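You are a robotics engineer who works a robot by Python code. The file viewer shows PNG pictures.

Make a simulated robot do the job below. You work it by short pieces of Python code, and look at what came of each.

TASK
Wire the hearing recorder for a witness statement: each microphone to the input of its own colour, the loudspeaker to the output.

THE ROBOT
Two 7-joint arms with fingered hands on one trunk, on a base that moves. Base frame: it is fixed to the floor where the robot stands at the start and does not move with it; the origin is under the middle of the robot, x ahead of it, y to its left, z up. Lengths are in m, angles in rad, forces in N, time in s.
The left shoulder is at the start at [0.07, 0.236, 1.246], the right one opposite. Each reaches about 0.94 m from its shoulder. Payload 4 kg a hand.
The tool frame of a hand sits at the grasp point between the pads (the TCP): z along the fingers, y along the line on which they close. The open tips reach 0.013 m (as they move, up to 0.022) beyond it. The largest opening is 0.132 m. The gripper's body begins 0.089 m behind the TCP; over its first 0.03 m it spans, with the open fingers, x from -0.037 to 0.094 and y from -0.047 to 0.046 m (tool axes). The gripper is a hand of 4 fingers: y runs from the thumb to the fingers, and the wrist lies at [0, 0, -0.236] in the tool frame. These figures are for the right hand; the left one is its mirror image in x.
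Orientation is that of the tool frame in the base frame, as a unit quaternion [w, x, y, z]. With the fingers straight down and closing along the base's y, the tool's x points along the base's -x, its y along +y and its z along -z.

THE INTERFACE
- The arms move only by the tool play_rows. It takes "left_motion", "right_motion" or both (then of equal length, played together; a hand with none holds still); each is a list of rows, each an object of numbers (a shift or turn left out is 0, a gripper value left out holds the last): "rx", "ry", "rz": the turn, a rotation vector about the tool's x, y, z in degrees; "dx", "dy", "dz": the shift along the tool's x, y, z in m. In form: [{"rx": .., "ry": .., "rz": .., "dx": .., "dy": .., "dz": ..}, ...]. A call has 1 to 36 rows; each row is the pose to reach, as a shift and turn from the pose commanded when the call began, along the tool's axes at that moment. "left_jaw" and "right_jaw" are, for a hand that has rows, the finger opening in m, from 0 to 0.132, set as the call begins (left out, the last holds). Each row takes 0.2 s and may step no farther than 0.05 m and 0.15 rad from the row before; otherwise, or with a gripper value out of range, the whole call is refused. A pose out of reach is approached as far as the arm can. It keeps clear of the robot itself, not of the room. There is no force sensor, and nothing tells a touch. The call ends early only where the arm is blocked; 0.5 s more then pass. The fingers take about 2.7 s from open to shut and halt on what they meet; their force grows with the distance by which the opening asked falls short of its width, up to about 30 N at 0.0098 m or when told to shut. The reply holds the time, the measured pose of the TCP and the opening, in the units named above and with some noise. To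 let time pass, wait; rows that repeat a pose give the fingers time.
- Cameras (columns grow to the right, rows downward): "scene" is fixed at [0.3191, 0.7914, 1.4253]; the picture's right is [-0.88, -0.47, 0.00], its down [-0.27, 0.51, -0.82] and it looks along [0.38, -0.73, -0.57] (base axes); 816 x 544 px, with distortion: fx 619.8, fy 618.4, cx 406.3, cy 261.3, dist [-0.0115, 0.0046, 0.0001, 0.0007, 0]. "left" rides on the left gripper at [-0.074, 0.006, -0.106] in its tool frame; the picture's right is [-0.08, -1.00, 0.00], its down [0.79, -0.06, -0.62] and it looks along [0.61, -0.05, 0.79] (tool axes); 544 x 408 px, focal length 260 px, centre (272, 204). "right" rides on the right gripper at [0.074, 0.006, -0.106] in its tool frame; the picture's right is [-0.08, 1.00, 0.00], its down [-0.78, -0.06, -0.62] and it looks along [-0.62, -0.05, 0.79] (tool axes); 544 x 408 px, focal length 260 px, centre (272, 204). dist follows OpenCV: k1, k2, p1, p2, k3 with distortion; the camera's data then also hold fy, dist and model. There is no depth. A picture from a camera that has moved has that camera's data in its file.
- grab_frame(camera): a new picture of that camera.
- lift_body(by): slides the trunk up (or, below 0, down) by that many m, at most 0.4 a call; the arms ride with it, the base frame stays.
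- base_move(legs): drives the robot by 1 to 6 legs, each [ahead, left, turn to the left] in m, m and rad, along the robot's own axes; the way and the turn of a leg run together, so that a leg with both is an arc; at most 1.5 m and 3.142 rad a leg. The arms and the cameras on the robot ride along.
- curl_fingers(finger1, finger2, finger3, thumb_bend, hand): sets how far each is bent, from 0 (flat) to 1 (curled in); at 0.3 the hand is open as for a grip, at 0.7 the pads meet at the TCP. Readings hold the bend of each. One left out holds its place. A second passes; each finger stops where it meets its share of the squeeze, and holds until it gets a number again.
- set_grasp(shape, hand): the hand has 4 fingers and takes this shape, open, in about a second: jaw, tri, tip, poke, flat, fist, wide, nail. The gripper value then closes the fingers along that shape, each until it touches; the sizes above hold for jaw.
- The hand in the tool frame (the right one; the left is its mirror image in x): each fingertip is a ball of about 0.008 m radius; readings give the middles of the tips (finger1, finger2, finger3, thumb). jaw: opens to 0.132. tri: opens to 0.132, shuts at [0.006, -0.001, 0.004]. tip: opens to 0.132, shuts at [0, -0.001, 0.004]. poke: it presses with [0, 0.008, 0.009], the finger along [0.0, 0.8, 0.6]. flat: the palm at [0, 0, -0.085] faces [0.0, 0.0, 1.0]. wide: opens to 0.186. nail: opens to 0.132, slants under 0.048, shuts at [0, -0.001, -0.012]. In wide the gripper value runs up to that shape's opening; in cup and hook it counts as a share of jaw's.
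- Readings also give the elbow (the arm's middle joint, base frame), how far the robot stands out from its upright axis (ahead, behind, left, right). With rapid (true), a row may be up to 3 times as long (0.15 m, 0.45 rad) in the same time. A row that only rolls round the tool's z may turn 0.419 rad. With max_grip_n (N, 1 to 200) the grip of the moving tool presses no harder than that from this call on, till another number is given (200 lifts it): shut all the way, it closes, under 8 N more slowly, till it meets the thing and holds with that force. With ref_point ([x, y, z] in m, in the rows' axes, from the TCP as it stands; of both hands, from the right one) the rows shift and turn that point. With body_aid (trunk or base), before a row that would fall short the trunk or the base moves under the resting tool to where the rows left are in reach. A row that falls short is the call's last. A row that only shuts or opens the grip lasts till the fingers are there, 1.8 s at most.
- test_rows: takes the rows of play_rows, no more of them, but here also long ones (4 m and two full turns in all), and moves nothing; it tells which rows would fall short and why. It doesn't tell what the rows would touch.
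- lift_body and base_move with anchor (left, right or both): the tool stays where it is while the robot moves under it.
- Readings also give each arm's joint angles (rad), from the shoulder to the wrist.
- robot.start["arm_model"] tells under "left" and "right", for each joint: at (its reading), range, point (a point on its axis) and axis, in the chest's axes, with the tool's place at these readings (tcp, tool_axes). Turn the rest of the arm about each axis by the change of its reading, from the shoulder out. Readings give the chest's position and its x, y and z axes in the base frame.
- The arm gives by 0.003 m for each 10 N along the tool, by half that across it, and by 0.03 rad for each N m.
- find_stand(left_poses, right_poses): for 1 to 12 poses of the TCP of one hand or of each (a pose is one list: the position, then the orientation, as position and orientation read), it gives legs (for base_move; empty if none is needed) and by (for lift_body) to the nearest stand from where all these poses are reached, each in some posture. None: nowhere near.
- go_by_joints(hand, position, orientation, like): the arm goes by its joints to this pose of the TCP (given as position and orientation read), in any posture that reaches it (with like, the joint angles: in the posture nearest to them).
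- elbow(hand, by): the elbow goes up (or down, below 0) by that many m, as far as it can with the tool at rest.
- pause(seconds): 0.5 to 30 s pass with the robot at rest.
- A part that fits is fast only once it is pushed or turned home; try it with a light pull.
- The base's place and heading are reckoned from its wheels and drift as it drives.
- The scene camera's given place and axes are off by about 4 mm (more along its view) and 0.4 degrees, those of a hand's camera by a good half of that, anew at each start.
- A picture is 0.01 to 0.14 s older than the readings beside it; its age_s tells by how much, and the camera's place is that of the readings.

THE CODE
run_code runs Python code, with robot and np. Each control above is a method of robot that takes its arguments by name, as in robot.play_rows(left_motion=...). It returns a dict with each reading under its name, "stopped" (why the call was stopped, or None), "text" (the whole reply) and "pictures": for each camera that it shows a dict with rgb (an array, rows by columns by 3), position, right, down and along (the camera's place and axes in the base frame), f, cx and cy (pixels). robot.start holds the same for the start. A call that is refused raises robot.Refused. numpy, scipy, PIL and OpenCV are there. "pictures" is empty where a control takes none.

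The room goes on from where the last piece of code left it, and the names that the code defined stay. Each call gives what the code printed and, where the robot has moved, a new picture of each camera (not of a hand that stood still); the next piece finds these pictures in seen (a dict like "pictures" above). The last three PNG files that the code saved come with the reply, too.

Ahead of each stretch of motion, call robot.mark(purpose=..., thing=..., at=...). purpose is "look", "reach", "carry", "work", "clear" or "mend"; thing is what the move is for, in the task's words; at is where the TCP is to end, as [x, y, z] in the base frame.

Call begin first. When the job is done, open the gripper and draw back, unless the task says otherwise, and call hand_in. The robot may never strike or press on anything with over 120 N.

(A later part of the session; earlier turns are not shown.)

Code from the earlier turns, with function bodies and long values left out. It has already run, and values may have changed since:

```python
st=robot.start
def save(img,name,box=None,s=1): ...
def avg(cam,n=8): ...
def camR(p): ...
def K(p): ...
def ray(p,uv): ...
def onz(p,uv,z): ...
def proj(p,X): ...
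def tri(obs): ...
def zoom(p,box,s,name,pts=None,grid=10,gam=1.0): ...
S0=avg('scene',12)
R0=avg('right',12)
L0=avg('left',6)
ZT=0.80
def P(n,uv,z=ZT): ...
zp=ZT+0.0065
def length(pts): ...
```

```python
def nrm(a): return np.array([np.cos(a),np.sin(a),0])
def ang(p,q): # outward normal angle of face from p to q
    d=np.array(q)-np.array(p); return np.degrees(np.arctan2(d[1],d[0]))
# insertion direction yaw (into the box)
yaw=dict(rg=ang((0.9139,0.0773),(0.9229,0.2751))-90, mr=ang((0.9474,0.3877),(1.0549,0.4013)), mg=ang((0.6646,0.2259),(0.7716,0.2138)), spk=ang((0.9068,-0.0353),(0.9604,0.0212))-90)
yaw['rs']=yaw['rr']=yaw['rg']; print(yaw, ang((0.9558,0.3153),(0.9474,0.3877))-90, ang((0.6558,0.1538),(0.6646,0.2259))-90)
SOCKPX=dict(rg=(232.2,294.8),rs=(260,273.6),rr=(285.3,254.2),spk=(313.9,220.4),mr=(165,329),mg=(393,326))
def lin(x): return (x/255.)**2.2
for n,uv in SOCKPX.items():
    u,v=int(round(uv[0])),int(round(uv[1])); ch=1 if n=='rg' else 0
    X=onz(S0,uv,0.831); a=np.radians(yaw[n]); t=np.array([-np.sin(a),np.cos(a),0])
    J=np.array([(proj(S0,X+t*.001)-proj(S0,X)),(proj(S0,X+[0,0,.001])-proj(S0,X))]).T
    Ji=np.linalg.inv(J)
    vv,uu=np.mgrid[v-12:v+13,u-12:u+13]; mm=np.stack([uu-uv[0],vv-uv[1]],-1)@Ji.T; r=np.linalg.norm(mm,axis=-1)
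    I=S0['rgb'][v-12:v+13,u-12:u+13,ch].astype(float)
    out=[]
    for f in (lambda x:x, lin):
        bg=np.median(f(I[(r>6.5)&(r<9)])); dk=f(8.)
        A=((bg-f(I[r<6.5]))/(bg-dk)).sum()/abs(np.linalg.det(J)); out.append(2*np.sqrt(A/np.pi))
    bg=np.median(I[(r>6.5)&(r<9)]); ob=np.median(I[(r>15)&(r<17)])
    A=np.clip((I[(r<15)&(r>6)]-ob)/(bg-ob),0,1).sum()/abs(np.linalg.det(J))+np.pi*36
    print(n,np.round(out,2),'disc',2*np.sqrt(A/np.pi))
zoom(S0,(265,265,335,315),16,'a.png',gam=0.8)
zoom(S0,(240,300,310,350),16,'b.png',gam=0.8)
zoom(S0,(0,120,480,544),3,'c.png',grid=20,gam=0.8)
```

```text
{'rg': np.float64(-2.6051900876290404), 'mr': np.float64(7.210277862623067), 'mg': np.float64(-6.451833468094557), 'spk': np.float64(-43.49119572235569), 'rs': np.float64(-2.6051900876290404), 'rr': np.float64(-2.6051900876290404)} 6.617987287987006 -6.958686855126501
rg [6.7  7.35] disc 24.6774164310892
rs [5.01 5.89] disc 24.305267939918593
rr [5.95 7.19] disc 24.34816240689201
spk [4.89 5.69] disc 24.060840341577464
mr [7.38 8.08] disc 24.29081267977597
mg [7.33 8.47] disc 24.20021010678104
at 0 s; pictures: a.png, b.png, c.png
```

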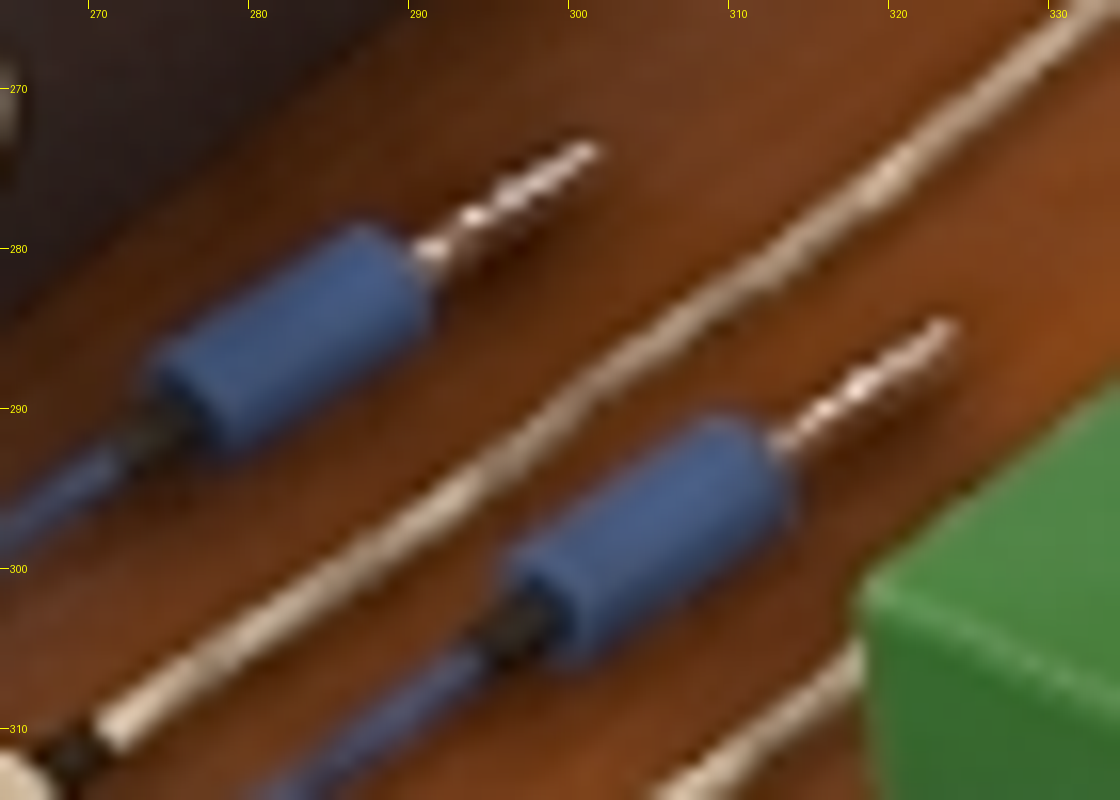

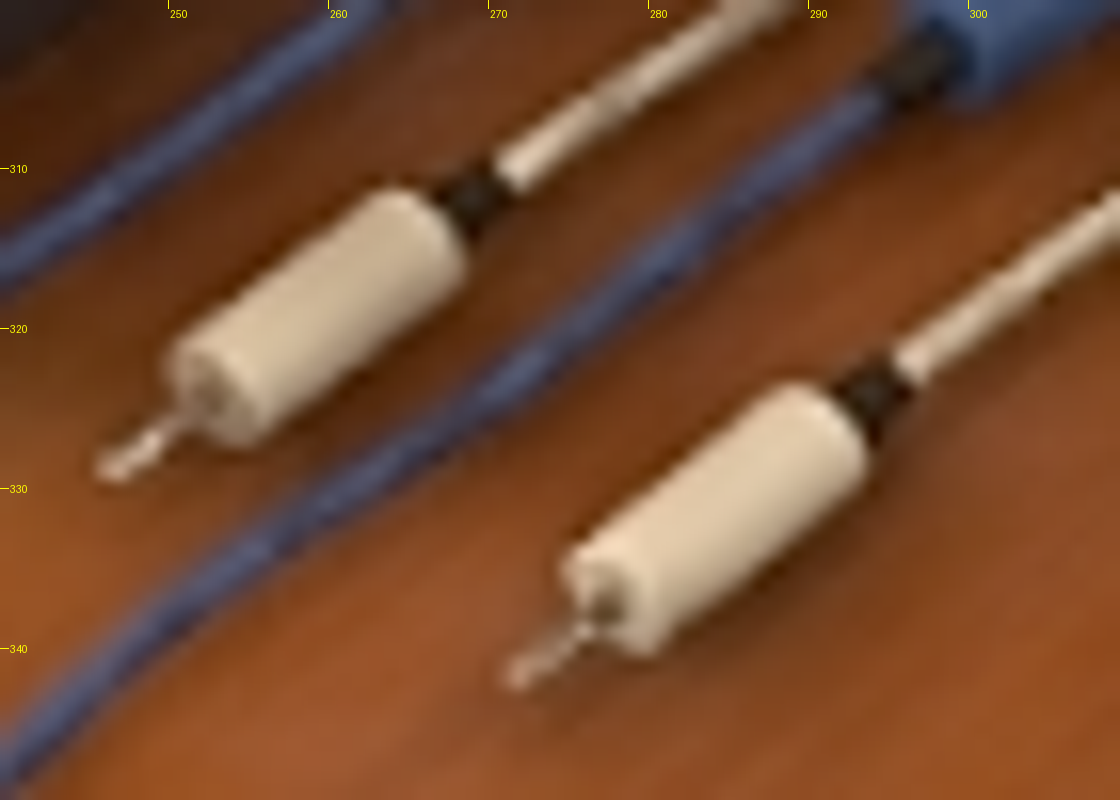

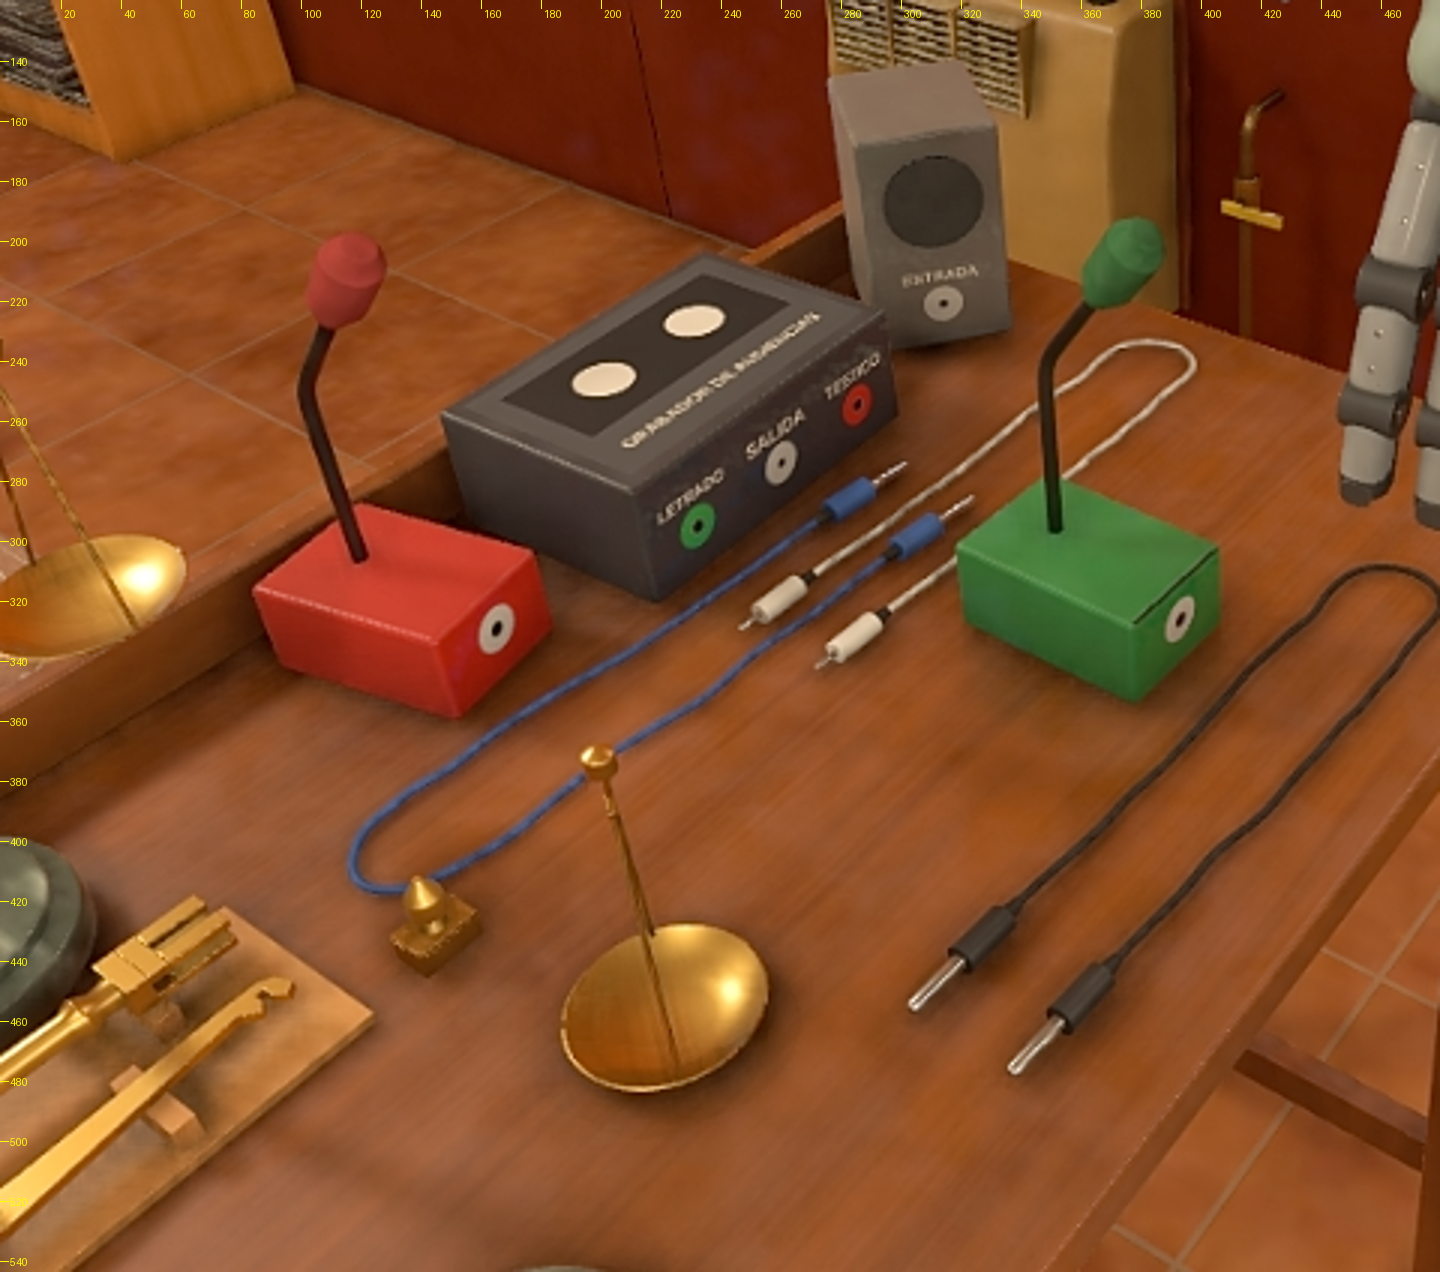

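```python
from scipy.spatial.transform import Rotation as Rot
from scipy.optimize import least_squares
AM=st['arm_model']
def fk(side,q):
    m=AM[side]; R=np.eye(3); t=np.zeros(3); pts=[]
    for i in range(7):
        p=np.array(m['point'][i]); a=np.array(m['axis'][i]); a=a/np.linalg.norm(a)
        pts.append(R@p+t)
        Ri=Rot.from_rotvec(a*(q[i]-m['at'][i])).as_matrix()
        t=R@(p-Ri@p)+t; R=R@Ri
    return R@np.array(m['tcp'])+t, R@np.array(m['tool_axes']).T, np.array(pts)
def onplane(p,uv,p0,n):
    o,d=ray(p,uv); return o+d*((np.array(p0)-o)@n)/(d@n)
def vert(p,uv,xy): # height on a vertical line
    o,d=ray(p,uv); s=((np.array(xy)-o[:2])@d[:2])/(d[:2]@d[:2]); return o+d*s
print('rec top',vert(S0,(210.5,283.5),(0.9229,0.2751)),vert(S0,(294.5,223),(0.9139,0.0773)))
print('mic top',vert(S0,(145,334),(0.9474,0.3877)),vert(S0,(377,328),(0.6646,0.2259)))
print('spk top',vert(S0,(331.5,161),(0.9068,-0.0353)))
for n,base,pts,a in (('g',(351.3,296),[(348,242),(363,221),(376,201)],-6.7),('r',(119.5,305.5),[(101,249),(108,228),(116,208)],7)):
    B=onz(S0,base,0.85); print(n,B,[onplane(S0,u,B,nrm(np.radians(a+90))) for u in pts])
print('bowl stem top',vert(S0,(199.5,373),(0.729,0.4858)))
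print('edge',onz(S0,(549.5,281),.8),onz(S0,(345,535),.8), 'rim',onz(S0,(0,388),.8),onz(S0,(85,338),.8))
for s in('left','right'):
    t,R,pts=fk(s,AM[s]['at']); print(s,np.linalg.norm(pts[3]-pts[1]),np.linalg.norm(pts[5]-pts[3]),np.linalg.norm(t-pts[5]))
zoom(S0,(390,0,620,320),4,'a.png',grid=20,gam=0.8,pts=proj(S0,[[0.4596,0.3199,1.1122],[0.4596,0.3199,1.1122+.089],[0.4596,0.3199,1.1122+.236],[.5344,.3255,1.2182],[.4596,.394,1.1122-.004],[.4596+.023,.394,1.1122-.004],[.4596-.023,.394,1.1122-.004]]))
zoom(L0,(0,0,544,408),2,'b.png',grid=40,gam=0.7)
zoom(S0,(340,260,816,544),3,'c.png',grid=20,gam=0.7)
```

```text
rec top [0.9227 0.2749 0.8701] [0.9137 0.0771 0.872 ]
mic top [0.9467 0.3866 0.8474] [0.6647 0.2259 0.8499]
spk top [ 0.9067 -0.0354  0.9425]
g [0.7354 0.1809 0.85  ] [array([0.735 , 0.181 , 0.9472]), array([0.7062, 0.1843, 0.9918]), array([0.6831, 0.1871, 1.0301])]
r [1.0261 0.3606 0.85  ] [array([1.0248, 0.3604, 0.9508]), array([0.9988, 0.3572, 0.9908]), array([0.9734, 0.3541, 1.0268])]
bowl stem top [0.7267 0.4828 0.9599]
edge [ 0.4976 -0.0634  0.8   ] [0.5548 0.4874 0.8   ] rim [1.0886 0.5271 0.8   ] [1.0711 0.4024 0.8   ]
left 0.3488283962065015 0.33441185684721175 0.23630433766649314
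right 0.3487916570103133 0.30079230375792526 0.2364030668159785
at 0 s; pictures: a.png, b.png, c.png
```

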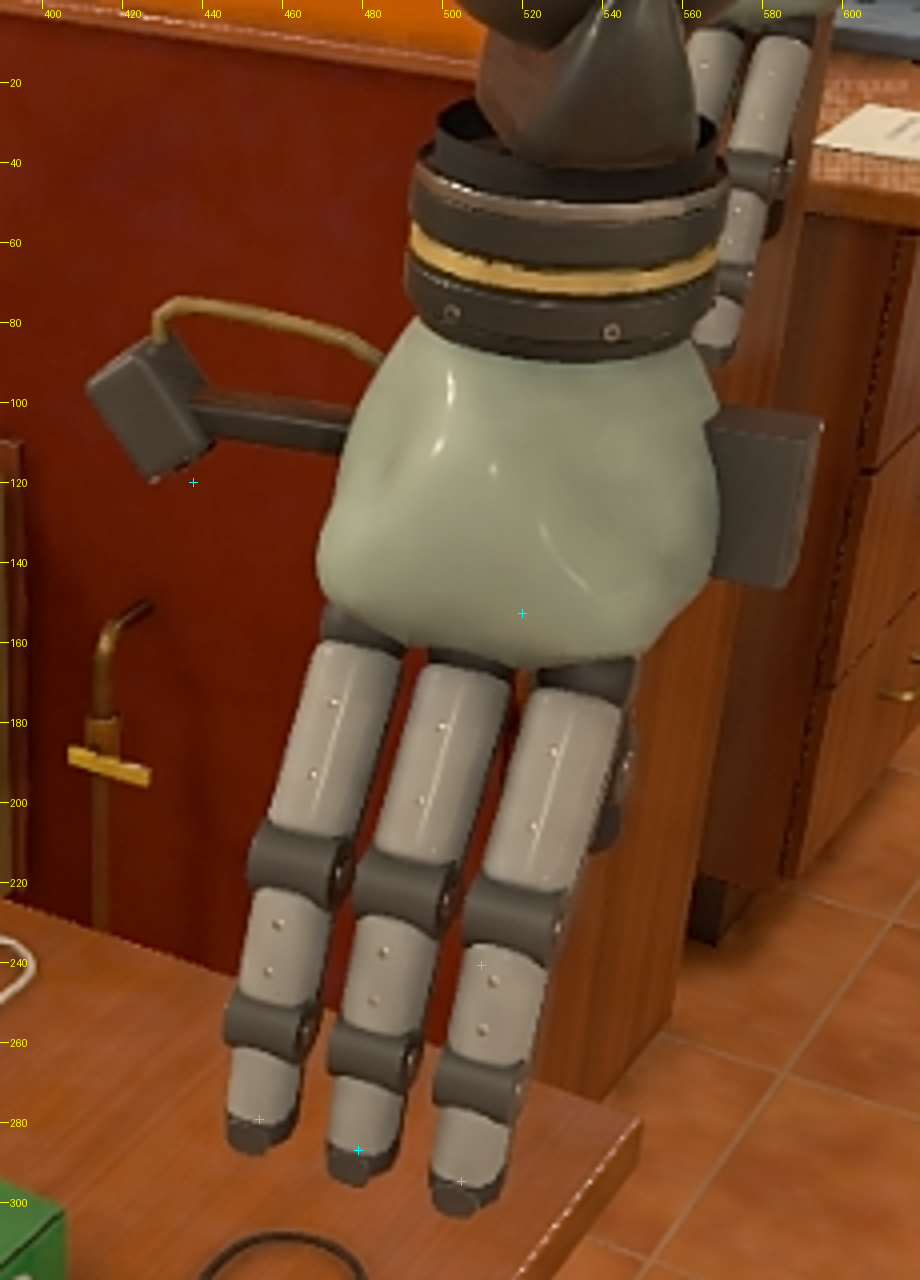

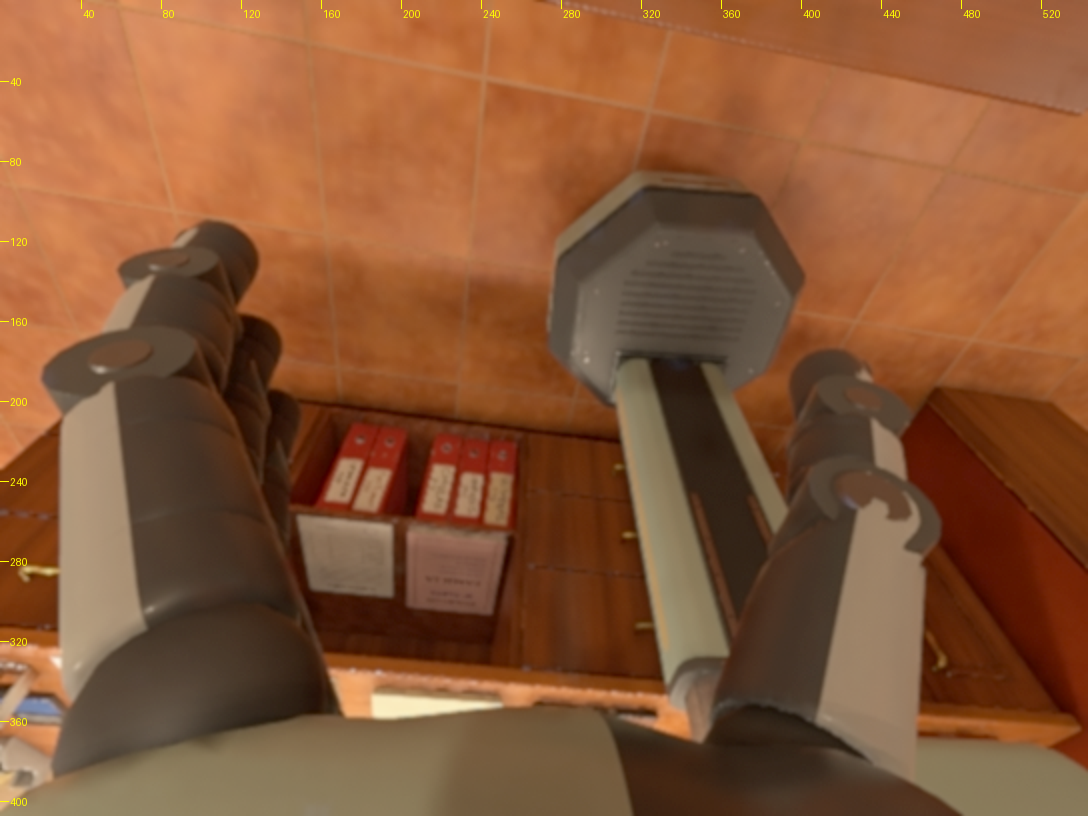

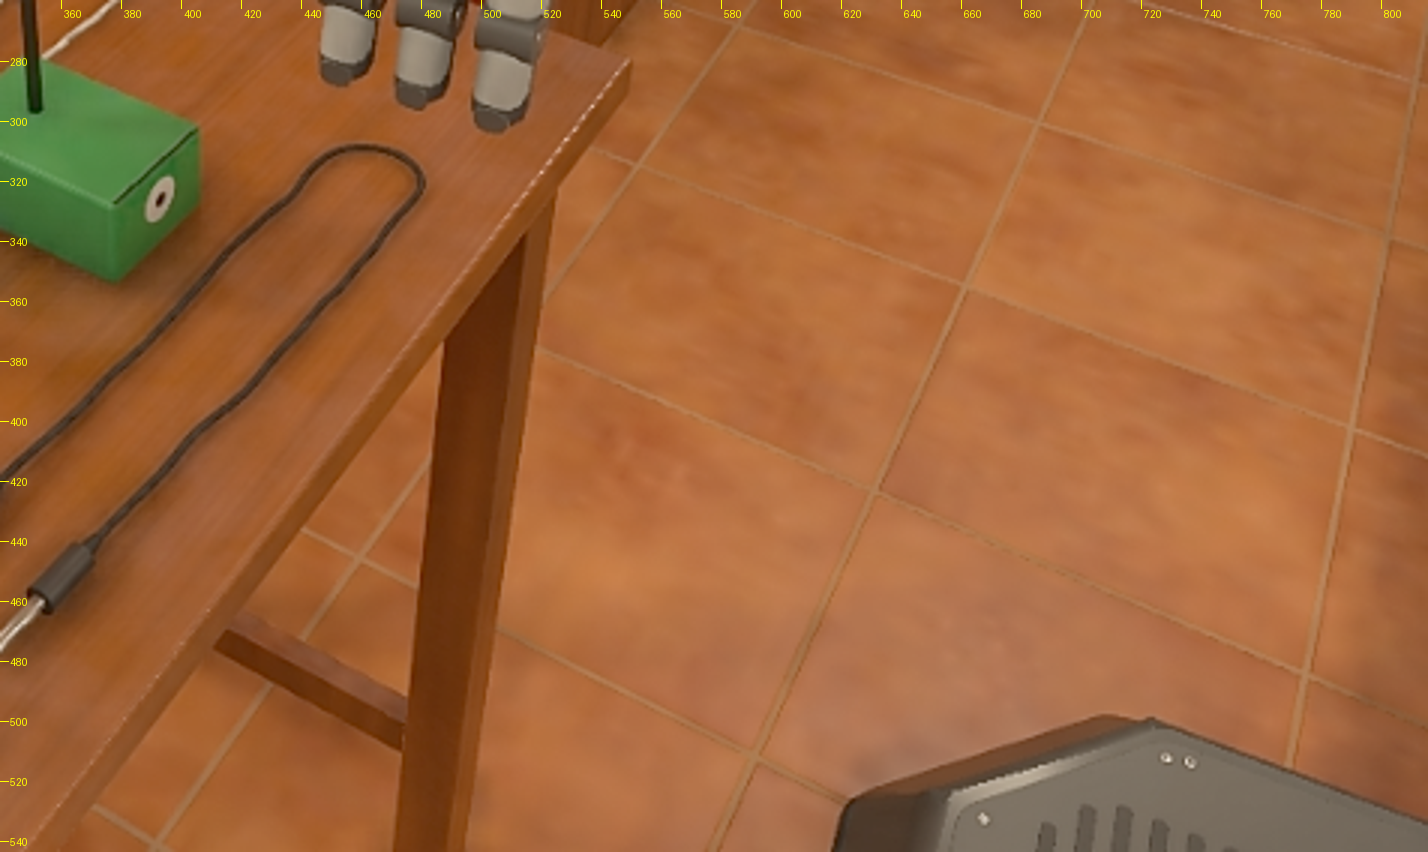

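```python
def Rtool(side,yaw,tilt,roll=0):
    d=nrm(np.radians(yaw)); Z=np.array([0,0,1.]); t=np.radians(tilt)
    z=-Z*np.cos(t)+d*np.sin(t); x=d*np.cos(t)+Z*np.sin(t)
    if side=='right': x=-x
    R=np.array([x,np.cross(z,x),z]).T
    return Rot.from_rotvec(d*np.radians(roll)).as_matrix()@R
def quat(R): q=Rot.from_matrix(R).as_quat(); return [q[3],q[0],q[1],q[2]]
def qR(q): return Rot.from_quat([q[1],q[2],q[3],q[0]]).as_matrix()
POS=dict(k2=((.594,.389,.81),83,25),mg=((.64,.195,.831),-6.7,25),k1=((.647,.383,.81),83,15),rg=((.898,.246,.831),-2.6,15),
 b2=((.83,.173,.81),-100,25),mr=((.93,.352,.831),7,25),w1=((.8615,.249,.81),83,25),spk=((.918,.012,.831),-43.5,25),
 b1=((.882,.165,.81),-100,15),rr=((.893,.116,.831),-2.6,15),w2=((.809,.255,.81),83,10),rs=((.895,.181,.831),-2.6,10))
for s in('left','right'):
    poses=[list(p)+quat(Rtool(s,y,t)) for p,y,t in POS.values()]
    print(s,robot.find_stand(**{s+'_poses':[[float(x) for x in p] for p in poses]})['text'])
def ik(side,p,R,chest,head,q0,w=0.02):
    Rc=Rot.from_euler('z',head).as_matrix(); pl=Rc.T@(np.array(p)-chest); Rl=Rc.T@R
    rg=np.array(AM[side]['range']); mid=rg.mean(1); half=(rg[:,1]-rg[:,0])/2
    def f(q):
        t,Rq,_=fk(side,q); return np.r_[(t-pl)*10,Rot.from_matrix(Rl.T@Rq).as_rotvec()*2,w*((q-mid)/half)**3,w*0.3*(q-q0)]
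    r=least_squares(f,np.clip(q0,rg[:,0]+1e-3,rg[:,1]-1e-3),bounds=(rg[:,0],rg[:,1]),max_nfev=60)
    t,Rq,pts=fk(side,r.x)
    return r.x,np.linalg.norm(r.fun[:6]),pts@Rc.T+chest
for s,base in (('left',(0.22,0.0,1.2446)),('left',(0.30,0.1,1.2446)),('right',(0.28,0.3,1.2446))):
    print(s,base); q=np.array(AM[s]['at'])
    if s=='left': q[6]=1.05
    for n,(p,y,t) in POS.items():
        q0=q.copy(); q0[6]=(1.05+np.radians(y)) if s=='left' else 1.12-np.radians(y)
        qq,e,pts=ik(s,p,Rtool(s,y,t),np.array(base),0,q0); print(n,qq.round(2),round(e,3),'elbow',pts[3].round(2))
print('base',[onz(L0,u,0.0) for u in((318,85),(368,88))],[onz(L0,u,0.25) for u in((322,92),(376,96),(401,137),(278,128))])
print('leg',onz(R0,(297,135),0),onz(R0,(290,132),0))
```

```text
left legs: [[0.225, 0.075, 0.0], [0.0, 0.0, -0.262]]
by: 0.0
right legs: [[0.3, 0.3, 0.0]]
by: 0.0
left (0.22, 0.0, 1.2446)
k2 [-1.15  2.57  0.35  2.19 -0.95 -0.32  2.83] 0.054 elbow [0.57 0.41 1.34]
mg [-1.15  2.57  0.46  2.36 -0.52 -0.68  1.25] 0.087 elbow [0.57 0.41 1.34]
k1 [-1.15  2.41  0.45  2.01 -0.92 -0.17  2.56] 0.001 elbow [0.54 0.46 1.33]
rg [-1.15  2.57  0.51  1.63 -0.42  0.05  0.99] 0.591 elbow [0.57 0.41 1.34]
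b2 [-1.15  2.57  0.43  1.67 -0.17  0.38 -0.53] 0.711 elbow [0.57 0.41 1.34]
mr [-1.15  2.57  0.34  1.52 -0.29 -0.01  1.09] 0.416 elbow [0.57 0.42 1.34]
w1 [-1.15  2.57  0.6   1.74 -0.74 -0.05  2.48] 1.145 elbow [0.57 0.41 1.35]
spk [-1.15  2.57  0.66  1.82 -0.21 -0.03  0.43] 1.519 elbow [0.57 0.41 1.35]
b1 [-1.15  2.57  0.51  1.65 -0.3   0.29 -0.58] 1.02 elbow [0.57 0.41 1.34]
rr [-1.15  2.57  0.64  1.78 -0.42 -0.05  1.08] 1.095 elbow [0.57 0.41 1.35]
w2 [-1.15  2.57  0.55  1.75 -0.67  0.08  2.53] 0.65 elbow [0.57 0.41 1.34]
rs [-1.15  2.57  0.59  1.69 -0.46  0.06  1.04] 0.882 elbow [0.57 0.41 1.34]
left (0.3, 0.1, 1.2446)
k2 [-1.15  2.57  0.45  2.44 -0.94 -0.36  3.  ] 0.463 elbow [0.65 0.51 1.34]
mg [-1.15  2.57  0.52  2.51 -0.43 -0.66  1.26] 0.667 elbow [0.65 0.51 1.34]
k1 [-1.15  2.57  0.48  2.31 -0.88 -0.28  2.92] 0.173 elbow [0.65 0.51 1.34]
rg [-1.15  2.57  0.63  1.88 -0.5  -0.1   1.13] 0.655 elbow [0.65 0.51 1.35]
b2 [-1.15  2.57  0.53  1.92 -0.21  0.2  -0.44] 0.77 elbow [0.65 0.51 1.34]
mr [-1.15  2.57  0.49  1.8  -0.46 -0.22  1.2 ] 0.31 elbow [0.65 0.51 1.34]
w1 [-1.15  2.57  0.71  1.95 -0.79 -0.09  2.66] 1.299 elbow [0.65 0.51 1.35]
spk [-1.15  2.57  0.73  1.99 -0.22 -0.11  0.5 ] 1.816 elbow [0.65 0.51 1.35]
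b1 [-1.15  2.57  0.61  1.87 -0.32  0.16 -0.47] 1.077 elbow [0.65 0.51 1.35]
rr [-1.15  2.57  0.73  1.98 -0.43 -0.13  1.19] 1.336 elbow [0.65 0.51 1.35]
w2 [-1.15  2.57  0.66  2.   -0.7  -0.02  2.72] 0.807 elbow [0.65 0.51 1.35]
rs [-1.15  2.57  0.69  1.92 -0.5  -0.05  1.18] 1.018 elbow [0.65 0.51 1.35]
right (0.28, 0.3, 1.2446)
k2 [ 1.28  0.3  -1.83  2.1  -0.94 -0.52  0.14] 0.0 elbow [ 0.67 -0.01  1.14]
mg [ 1.77  0.02 -2.31  2.38 -1.23 -0.66  2.44] 0.001 elbow [0.69 0.08 1.29]
k1 [ 1.47  0.15 -1.91  1.91 -1.01 -0.28  0.23] 0.0 elbow [0.69 0.04 1.2 ]
rg [ 1.59  0.21 -1.98  1.38 -1.09 -0.15  1.23] 0.0 elbow [0.69 0.02 1.24]
b2 [ 1.61 -0.09 -2.28  1.1  -1.38  0.26  2.9 ] 0.0 elbow [0.69 0.12 1.24]
mr [ 1.46  0.02 -1.82  1.18 -1.06 -0.38  1.  ] 0.0 elbow [0.69 0.09 1.2 ]
w1 [ 1.39  0.51 -1.76  1.43 -0.9   0.11 -0.53] 0.0 elbow [ 0.66 -0.08  1.18]
spk [ 1.61  0.54 -2.05  1.46 -1.17 -0.35  1.7 ] 0.0 elbow [ 0.66 -0.09  1.24]
b1 [ 1.57  0.03 -2.15  0.97 -1.32  0.21  2.71] 0.0 elbow [0.69 0.08 1.23]
rr [ 1.58  0.55 -1.95  1.56 -1.07 -0.21  1.04] 0.0 elbow [ 0.66 -0.09  1.24]
w2 [ 1.54  0.36 -1.94  1.56 -1.03  0.02 -0.25] 0.0 elbow [ 0.68 -0.03  1.22]
rs [ 1.61  0.34 -2.    1.4  -1.09 -0.05  1.13] 0.0 elbow [ 0.68 -0.02  1.25]
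base [array([0.2573, 0.0999, 0.    ]), array([ 0.2624, -0.1226, -0.    ])] [array([0.2924, 0.1278, 0.25  ]), array([ 0.2941, -0.0674,  0.25  ]), array([ 0.1502, -0.2162,  0.25  ]), array([0.1489, 0.2709, 0.25  ])]
leg [ 1.002  -0.0447  0.    ] [ 0.9836 -0.0792  0.    ]
at 0 s; pictures: scene
```

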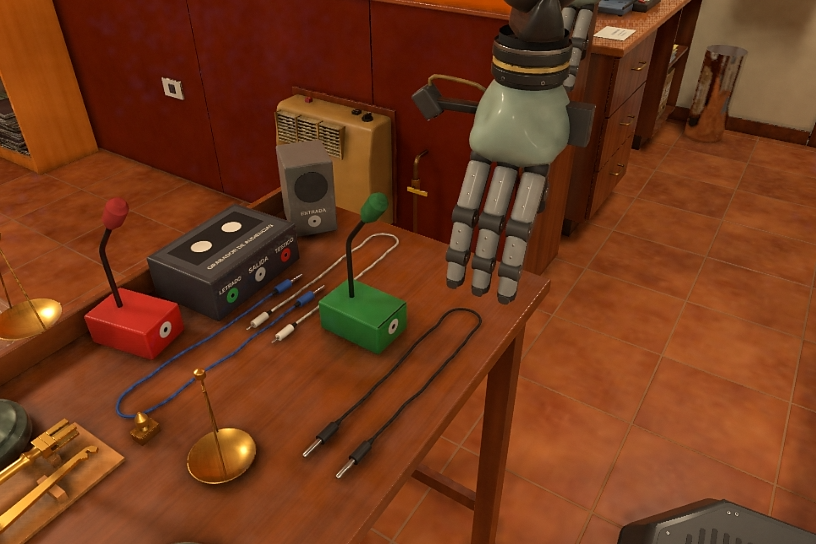

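```python
RCAM=dict(position=None)
def toolcam(p,pos,q):
    R=qR(q); o=dict(p); o['position']=R.T@(p['position']-np.array(pos))
    for k in('right','down','along'): o[k]=R.T@p[k]
    return o
RT=toolcam(R0,st['right_position'],st['right_orientation']); print({k:v for k,v in RT.items() if k!='rgb'})
for n,uv,x in(('f1 dip',(457,137),.034),('f1 pip',(480,187),.035),('th dip',(109,207),.011),('th pip',(98,257),.012)):
    print(n,onplane(RT,uv,(x,0,0),np.array([1.,0,0])))
print('pan',[ray(S0,(28,318))[0]+ray(S0,(28,318))[1]*d for d in(.75,.85,.95)],'balance base edge',onz(S0,(33,440),.8),onz(S0,(190,543),.8))
POS=dict(k2=((.594,.389,.815),83,0,0),mg=((.635,.195,.831),-6.7,0,30),mg0=((.59,.20,.831),-6.7,0,30),k1=((.647,.383,.815),83,0,0),rg=((.89,.246,.831),-2.6,0,10),
 b2=((.83,.173,.815),-100,0,0),mr=((.925,.352,.831),7,0,30),w1=((.8615,.249,.81),83,25,0),spk=((.918,.012,.831),-43.5,25,30),
 b1=((.87,.165,.815),-100,0,0),rr=((.89,.116,.831),-2.6,0,25),w2=((.809,.255,.815),83,0,0),rs=((.89,.181,.831),-2.6,0,25))
print(Rtool('right',0,0,30))
for s,base in (('right',(0.30,0.28,1.2446)),('right',(0.33,0.30,1.2446))):
    print(s,base); q=np.array(AM[s]['at'])
    for n,(p,y,t,r) in POS.items():
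        q0=q.copy(); q0[6]=1.12-np.radians(y)
        qq,e,pts=ik(s,p,Rtool(s,y,t,r),np.array(base),0,q0); print(n,qq.round(2),round(e,3),'elbow',pts[3].round(2),'wrist',pts[5].round(2))
def rows_from(p0,R0_,poses):
    out=[]
    for p,R in poses:
        d=R0_.T@(np.array(p)-p0); r=np.degrees(Rot.from_matrix(R0_.T@R).as_rotvec())
        out.append(dict(dx=float(d[0]),dy=float(d[1]),dz=float(d[2]),rx=float(r[0]),ry=float(r[1]),rz=float(r[2])))
    return out
pl=np.array(st['left_position']); Rl=qR(st['left_orientation'])
tg=np.array([0.10,0.42,0.55])
print(robot.test_rows(left_motion=rows_from(pl,Rl,[(pl+(tg-pl)*s,Rl) for s in np.linspace(0,1,17)[1:]]))['text'])
```

```text
{'position': array([ 0.0739,  0.0067, -0.1068]), 'right': array([-0.0773,  0.997 , -0.0008]), 'down': array([-0.7843, -0.0613, -0.6174]), 'along': array([-0.6156, -0.0471,  0.7867]), 'f': 259.7, 'cx': 272.0, 'cy': 204.0, 'age_s': 0.04}
f1 dip [ 0.034   0.0645 -0.0262]
f1 pip [ 0.035   0.0536 -0.0554]
th dip [ 0.011  -0.0669 -0.0216]
th pip [ 0.012  -0.0555 -0.0502]
pan [array([0.8935, 0.5415, 1.0128]), array([0.97  , 0.5082, 0.9578]), array([1.0466, 0.4748, 0.9028])] balance base edge [0.9686 0.5632 0.8   ] [0.6963 0.5731 0.8   ]
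[[-1.     0.     0.   ]
 [ 0.     0.866  0.5  ]
 [ 0.     0.5   -0.866]]
right (0.3, 0.28, 1.2446)
k2 [ 1.61 -0.24 -1.99  1.84 -1.15 -0.07  0.6 ] 0.0 elbow [0.7  0.15 1.25] wrist [0.59 0.39 1.05]
mg [ 1.14  1.01 -1.66  2.33 -0.84 -0.33  1.19] 0.0 elbow [ 0.56 -0.23  1.15] wrist [0.62 0.08 1.04]
mg0 [ 1.07  1.03 -1.66  2.44 -0.83 -0.44  1.21] 0.0 elbow [ 0.55 -0.24  1.14] wrist [0.58 0.08 1.04]
k1 [ 1.62 -0.18 -2.    1.73 -1.13 -0.02  0.45] 0.0 elbow [0.7  0.13 1.25] wrist [0.65 0.38 1.05]
rg [ 1.58  0.24 -1.96  1.28 -1.05  0.19  1.14] 0.0 elbow [ 0.71 -0.01  1.24] wrist [0.89 0.2  1.06]
b2 [ 1.56  0.37 -1.94  1.55 -1.2   0.    2.92] 0.0 elbow [ 0.7  -0.06  1.23] wrist [0.83 0.17 1.05]
mr [ 1.43  0.09 -1.83  0.89 -0.91  0.44  0.8 ] 0.0 elbow [0.71 0.04 1.19] wrist [0.94 0.23 1.04]
w1 [ 1.38  0.5  -1.76  1.5  -0.89  0.05 -0.47] 0.0 elbow [ 0.68 -0.1   1.18] wrist [0.85 0.15 1.02]
spk [ 1.2   1.   -1.62  1.85 -0.65 -0.68  1.39] 0.0 elbow [ 0.56 -0.23  1.17] wrist [0.77 0.   1.02]
b1 [ 1.55  0.33 -1.94  1.37 -1.2   0.06  2.8 ] 0.0 elbow [ 0.7  -0.04  1.23] wrist [0.87 0.16 1.05]
rr [ 1.46  0.7  -1.81  1.41 -0.95  0.28  0.8 ] 0.0 elbow [ 0.65 -0.16  1.21] wrist [0.89 0.02 1.05]
w2 [ 1.63  0.15 -2.06  1.53 -1.1   0.09 -0.07] 0.0 elbow [0.71 0.02 1.25] wrist [0.81 0.26 1.05]
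rs [ 1.45  0.58 -1.8   1.41 -0.93  0.23  0.91] 0.0 elbow [ 0.67 -0.12  1.2 ] wrist [0.89 0.08 1.05]
right (0.33, 0.3, 1.2446)
k2 [ 1.61 -0.23 -2.    1.96 -1.15 -0.12  0.7 ] 0.0 elbow [0.73 0.17 1.25] wrist [0.59 0.39 1.05]
mg [ 1.08  1.11 -1.65  2.41 -0.82 -0.36  1.13] 0.0 elbow [ 0.56 -0.23  1.16] wrist [0.62 0.08 1.04]
mg0 [ 0.99  1.13 -1.66  2.51 -0.8  -0.48  1.13] 0.0 elbow [ 0.54 -0.24  1.15] wrist [0.58 0.08 1.04]
k1 [ 1.63 -0.15 -2.01  1.87 -1.13 -0.07  0.54] 0.0 elbow [0.73 0.15 1.25] wrist [0.65 0.38 1.05]
rg [ 1.59  0.34 -1.95  1.46 -1.04  0.13  1.19] 0.0 elbow [ 0.73 -0.02  1.24] wrist [0.89 0.2  1.06]
b2 [ 1.57  0.46 -1.95  1.7  -1.2  -0.05  2.97] 0.0 elbow [ 0.72 -0.06  1.23] wrist [0.83 0.17 1.05]
mr [ 1.42  0.23 -1.78  1.14 -0.9   0.33  0.85] 0.0 elbow [0.74 0.01 1.19] wrist [0.94 0.23 1.04]
w1 [ 1.36  0.6  -1.75  1.64 -0.89 -0.   -0.45] 0.0 elbow [ 0.69 -0.11  1.18] wrist [0.85 0.15 1.02]
spk [ 1.16  1.1  -1.62  1.94 -0.61 -0.69  1.35] 0.0 elbow [ 0.57 -0.23  1.17] wrist [0.77 0.   1.02]
b1 [ 1.56  0.43 -1.95  1.53 -1.2   0.01  2.85] 0.0 elbow [ 0.72 -0.05  1.23] wrist [0.87 0.16 1.05]
rr [ 1.45  0.8  -1.8   1.54 -0.95  0.24  0.81] 0.0 elbow [ 0.66 -0.16  1.21] wrist [0.89 0.02 1.05]
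w2 [ 1.65  0.23 -2.06  1.68 -1.09  0.03 -0.  ] 0.0 elbow [0.74 0.01 1.26] wrist [0.81 0.26 1.05]
rs [ 1.44  0.68 -1.79  1.55 -0.93  0.18  0.93] 0.0 elbow [ 0.68 -0.13  1.2 ] wrist [0.89 0.08 1.05]
every row is in reach
left fingertips at the last pose, as now bent (base frame): [[0.123, 0.493, 0.546], [0.1, 0.493, 0.546], [0.077, 0.493, 0.546], [0.1, 0.343, 0.547]]
at 0 s; pictures: scene
```

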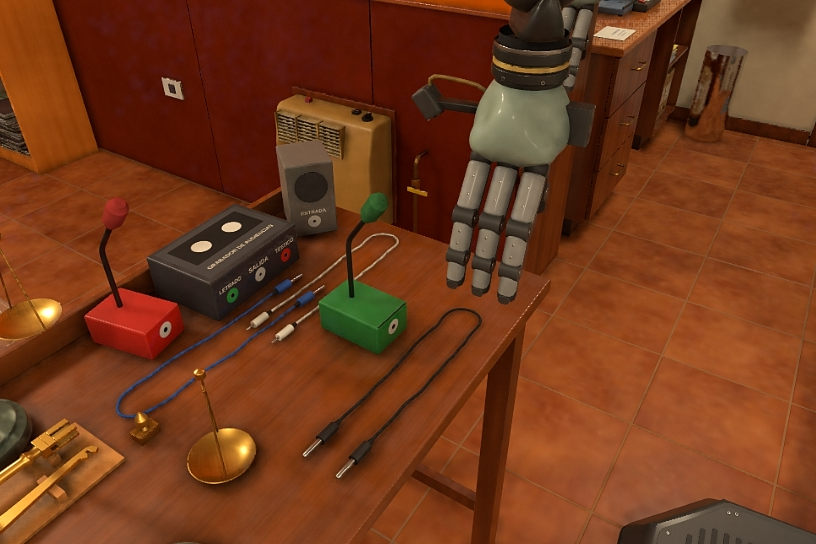

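```python
from scipy.spatial.transform import Slerp
CMD={s:(np.array(st[s+'_position']),qR(st[s+'_orientation'])) for s in('left','right')}
LAST={'r':st}
def path(side,wps,v=0.04,w=0.12,smooth=2):
    P_=[CMD[side][0]]+[np.array(p,float) for p,R in wps]; Rs=[CMD[side][1]]+[R for p,R in wps]
    T=[0.]
    for i in range(1,len(P_)):
        a=np.linalg.norm(Rot.from_matrix(Rs[i-1].T@Rs[i]).as_rotvec())
        T.append(T[-1]+max(np.linalg.norm(P_[i]-P_[i-1])/v,a/w,1e-3))
    T=np.array(T); n=int(np.ceil(T[-1])); sl=Slerp(T,Rot.from_matrix(Rs))
    ts=np.linspace(0,T[-1],n+1)
    if smooth>1 and n>1:
        ts=np.r_[np.zeros(smooth-1),ts,np.full(smooth-1,T[-1])]
    pp=np.array([np.interp(ts,T,np.array(P_)[:,k]) for k in range(3)]).T; rr=sl(np.clip(ts,0,T[-1]))
    if smooth>1 and n>1:
        out=[(pp[i:i+smooth].mean(0),rr[i:i+smooth].mean().as_matrix()) for i in range(1,len(ts)-smooth+1)]
    else: out=[(pp[i],rr[i].as_matrix()) for i in range(1,len(ts))]
    return out
def brief(r,side='right'):
    print('t',r['time'],'stopped',r['stopped'],'pos',r[side+'_position'],'err',(np.array(r[side+'_position'])-CMD[side][0]).round(4),
      'rot',np.degrees(Rot.from_matrix(qR(r[side+'_orientation'])@CMD[side][1].T).as_rotvec()).round(2),'w',r[side+'_width'],'bend',r[side+'_bend'])
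    print('  tips',r[side+'_fingertips'],'q',r[side+'_joint angles'],'elbow',r[side+'_elbow'],'chest',r['chest position'])
def move(side,wps,v=0.04,w=0.12,smooth=2,test=False,hold=0,**kw):
    ps=path(side,wps,v,w,smooth); ps=ps+[ps[-1]]*hold; rows=rows_from(*CMD[side],ps)
    if test:
        print(len(rows),robot.test_rows(**{side+'_motion':rows})['text']); return ps
    r=robot.play_rows(**{side+'_motion':rows},**kw)
    CMD[side]=ps[-1]; LAST['r']=r; brief(r,side)
    if r['stopped']: print(r['text'])
    return r
robot.mark(purpose='clear',thing='idle left hand, away from the table',at=[0.10,0.42,0.55])
r=move('left',[((0.10,0.42,0.55),CMD['left'][1])],v=0.045)
print(r['text'])
```

```text
t 7.0 stopped None pos [0.1014, 0.4214, 0.5521] err [0.0014 0.0014 0.0021] rot [ 0.   -0.11  0.23] w 0.1317 bend [0.3, 0.3, 0.3, 0.3]
  tips [[-0.0236, 0.0738, 0.0039], [-0.0003, 0.0746, 0.004], [0.0236, 0.0742, 0.0052], [-0.0005, -0.0757, 0.0033]] q [0.403, 1.279, -1.965, 1.785, -0.024, -0.482, -3.016] elbow [0.1112, 0.5599, 1.1243] chest [0.0027, 0.0028, 1.2436]
time: 7.0
left_position: [0.1014, 0.4214, 0.5521]
left_orientation: [0.0, -0.002, 1.0, 0.0]
left_width: 0.1317
left_shape: jaw
left_bend: [0.3, 0.3, 0.3, 0.3]
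left_fingertips: [[-0.0236, 0.0738, 0.0039], [-0.0003, 0.0746, 0.004], [0.0236, 0.0742, 0.0052], [-0.0005, -0.0757, 0.0033]]
left_joint angles: [0.403, 1.279, -1.965, 1.785, -0.024, -0.482, -3.016]
left_elbow: [0.1112, 0.5599, 1.1243]
right_position: [0.5376, -0.1339, 1.1333]
right_orientation: [-0.001, 0.0, 1.0, -0.001]
right_width: 0.1319
right_shape: jaw
right_bend: [0.3, 0.3, 0.3, 0.3]
right_fingertips: [[0.0232, 0.0736, 0.0039], [0.0, 0.0739, 0.0045], [-0.023, 0.0738, 0.0053], [0.0005, -0.0754, 0.0039]]
right_joint angles: [2.253, 0.408, -1.958, 1.616, -1.464, 0.613, 1.117]
right_elbow: [0.3314, -0.3495, 1.4453]
left joints allow a turn about the tool's z of: [0.0, -6.109]
trunk travel left (down, up): [-0.725, 0.215]
robot x, y, heading: [-0.0003, 0.0014, 0.001]
stands out: [0.591, 0.288, 0.634, 0.423]
chest position: [0.0027, 0.0028, 1.2436]
chest axes: [[1.0, 0.0, -0.0023], [0.0, 1.0, -0.0012], [0.0023, 0.0012, 1.0]]
at 7 s; pictures: scene, left
```

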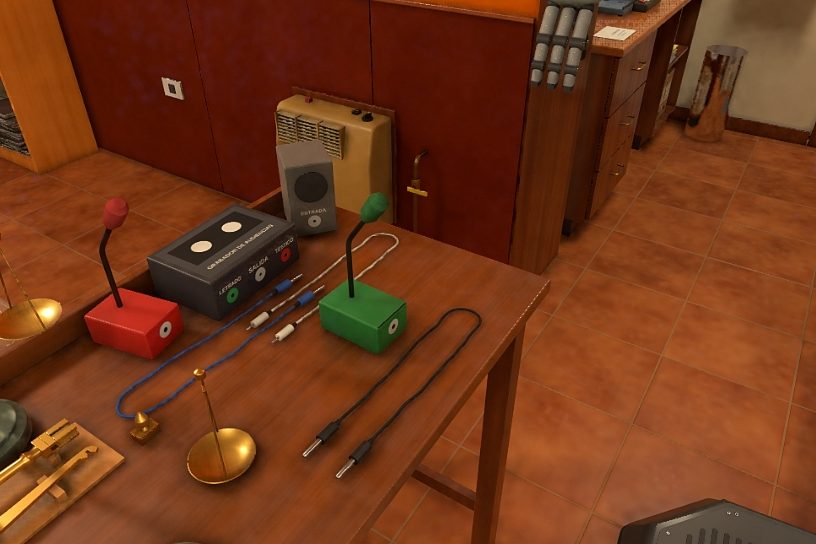

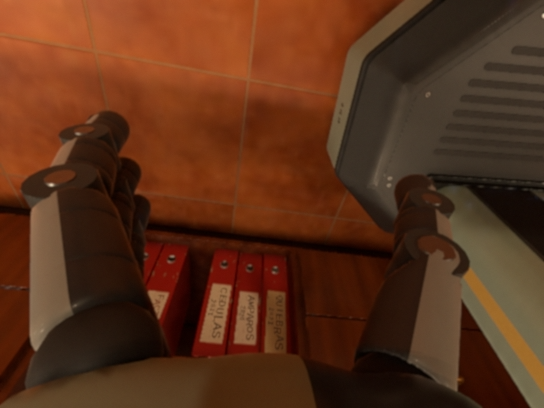

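```python
S0=avg('scene',16)
robot.mark(purpose='reach',thing='working stand in front of the recorder',at=[0.838,0.146,1.133])
r=robot.base_move(legs=[[0.30,0.28,0.0]]); LAST['r']=r
print(r['text'])
for s in('left','right'): CMD[s]=(np.array(r[s+'_position']),qR(r[s+'_orientation']))
R1=avg('right',10); S1=avg('scene',10)
zoom(R1,(0,0,544,408),2,'a.png',grid=40,gam=0.8)
```

```text
time: 9.4
left_position: [0.4029, 0.7013, 0.5513]
left_orientation: [-0.001, -0.005, 1.0, -0.001]
left_width: 0.1317
left_shape: jaw
left_bend: [0.3, 0.3, 0.3, 0.3]
left_fingertips: [[-0.0236, 0.0738, 0.0039], [-0.0003, 0.0746, 0.004], [0.0236, 0.0742, 0.0052], [-0.0005, -0.0757, 0.0033]]
left_joint angles: [0.401, 1.278, -1.965, 1.789, -0.021, -0.487, -3.018]
left_elbow: [0.409, 0.8397, 1.1231]
right_position: [0.8431, 0.1495, 1.1347]
right_orientation: [-0.001, -0.003, 1.0, -0.001]
right_width: 0.1319
right_shape: jaw
right_bend: [0.3, 0.3, 0.3, 0.3]
right_fingertips: [[0.0232, 0.0736, 0.0039], [0.0, 0.0739, 0.0045], [-0.023, 0.0738, 0.0053], [0.0005, -0.0754, 0.0039]]
right_joint angles: [2.255, 0.415, -1.957, 1.625, -1.464, 0.611, 1.121]
right_elbow: [0.6355, -0.0691, 1.4464]
trunk travel left (down, up): [-0.724, 0.216]
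robot x, y, heading: [0.2997, 0.2756, -0.002]
stands out: [0.593, 0.288, 0.636, 0.422]
chest position: [0.3092, 0.282, 1.244]
chest axes: [[1.0, 0.0057, -0.0049], [-0.0057, 1.0, -0.0032], [0.0049, 0.0032, 1.0]]
at 9 s; pictures: scene, right, left, a.png
```

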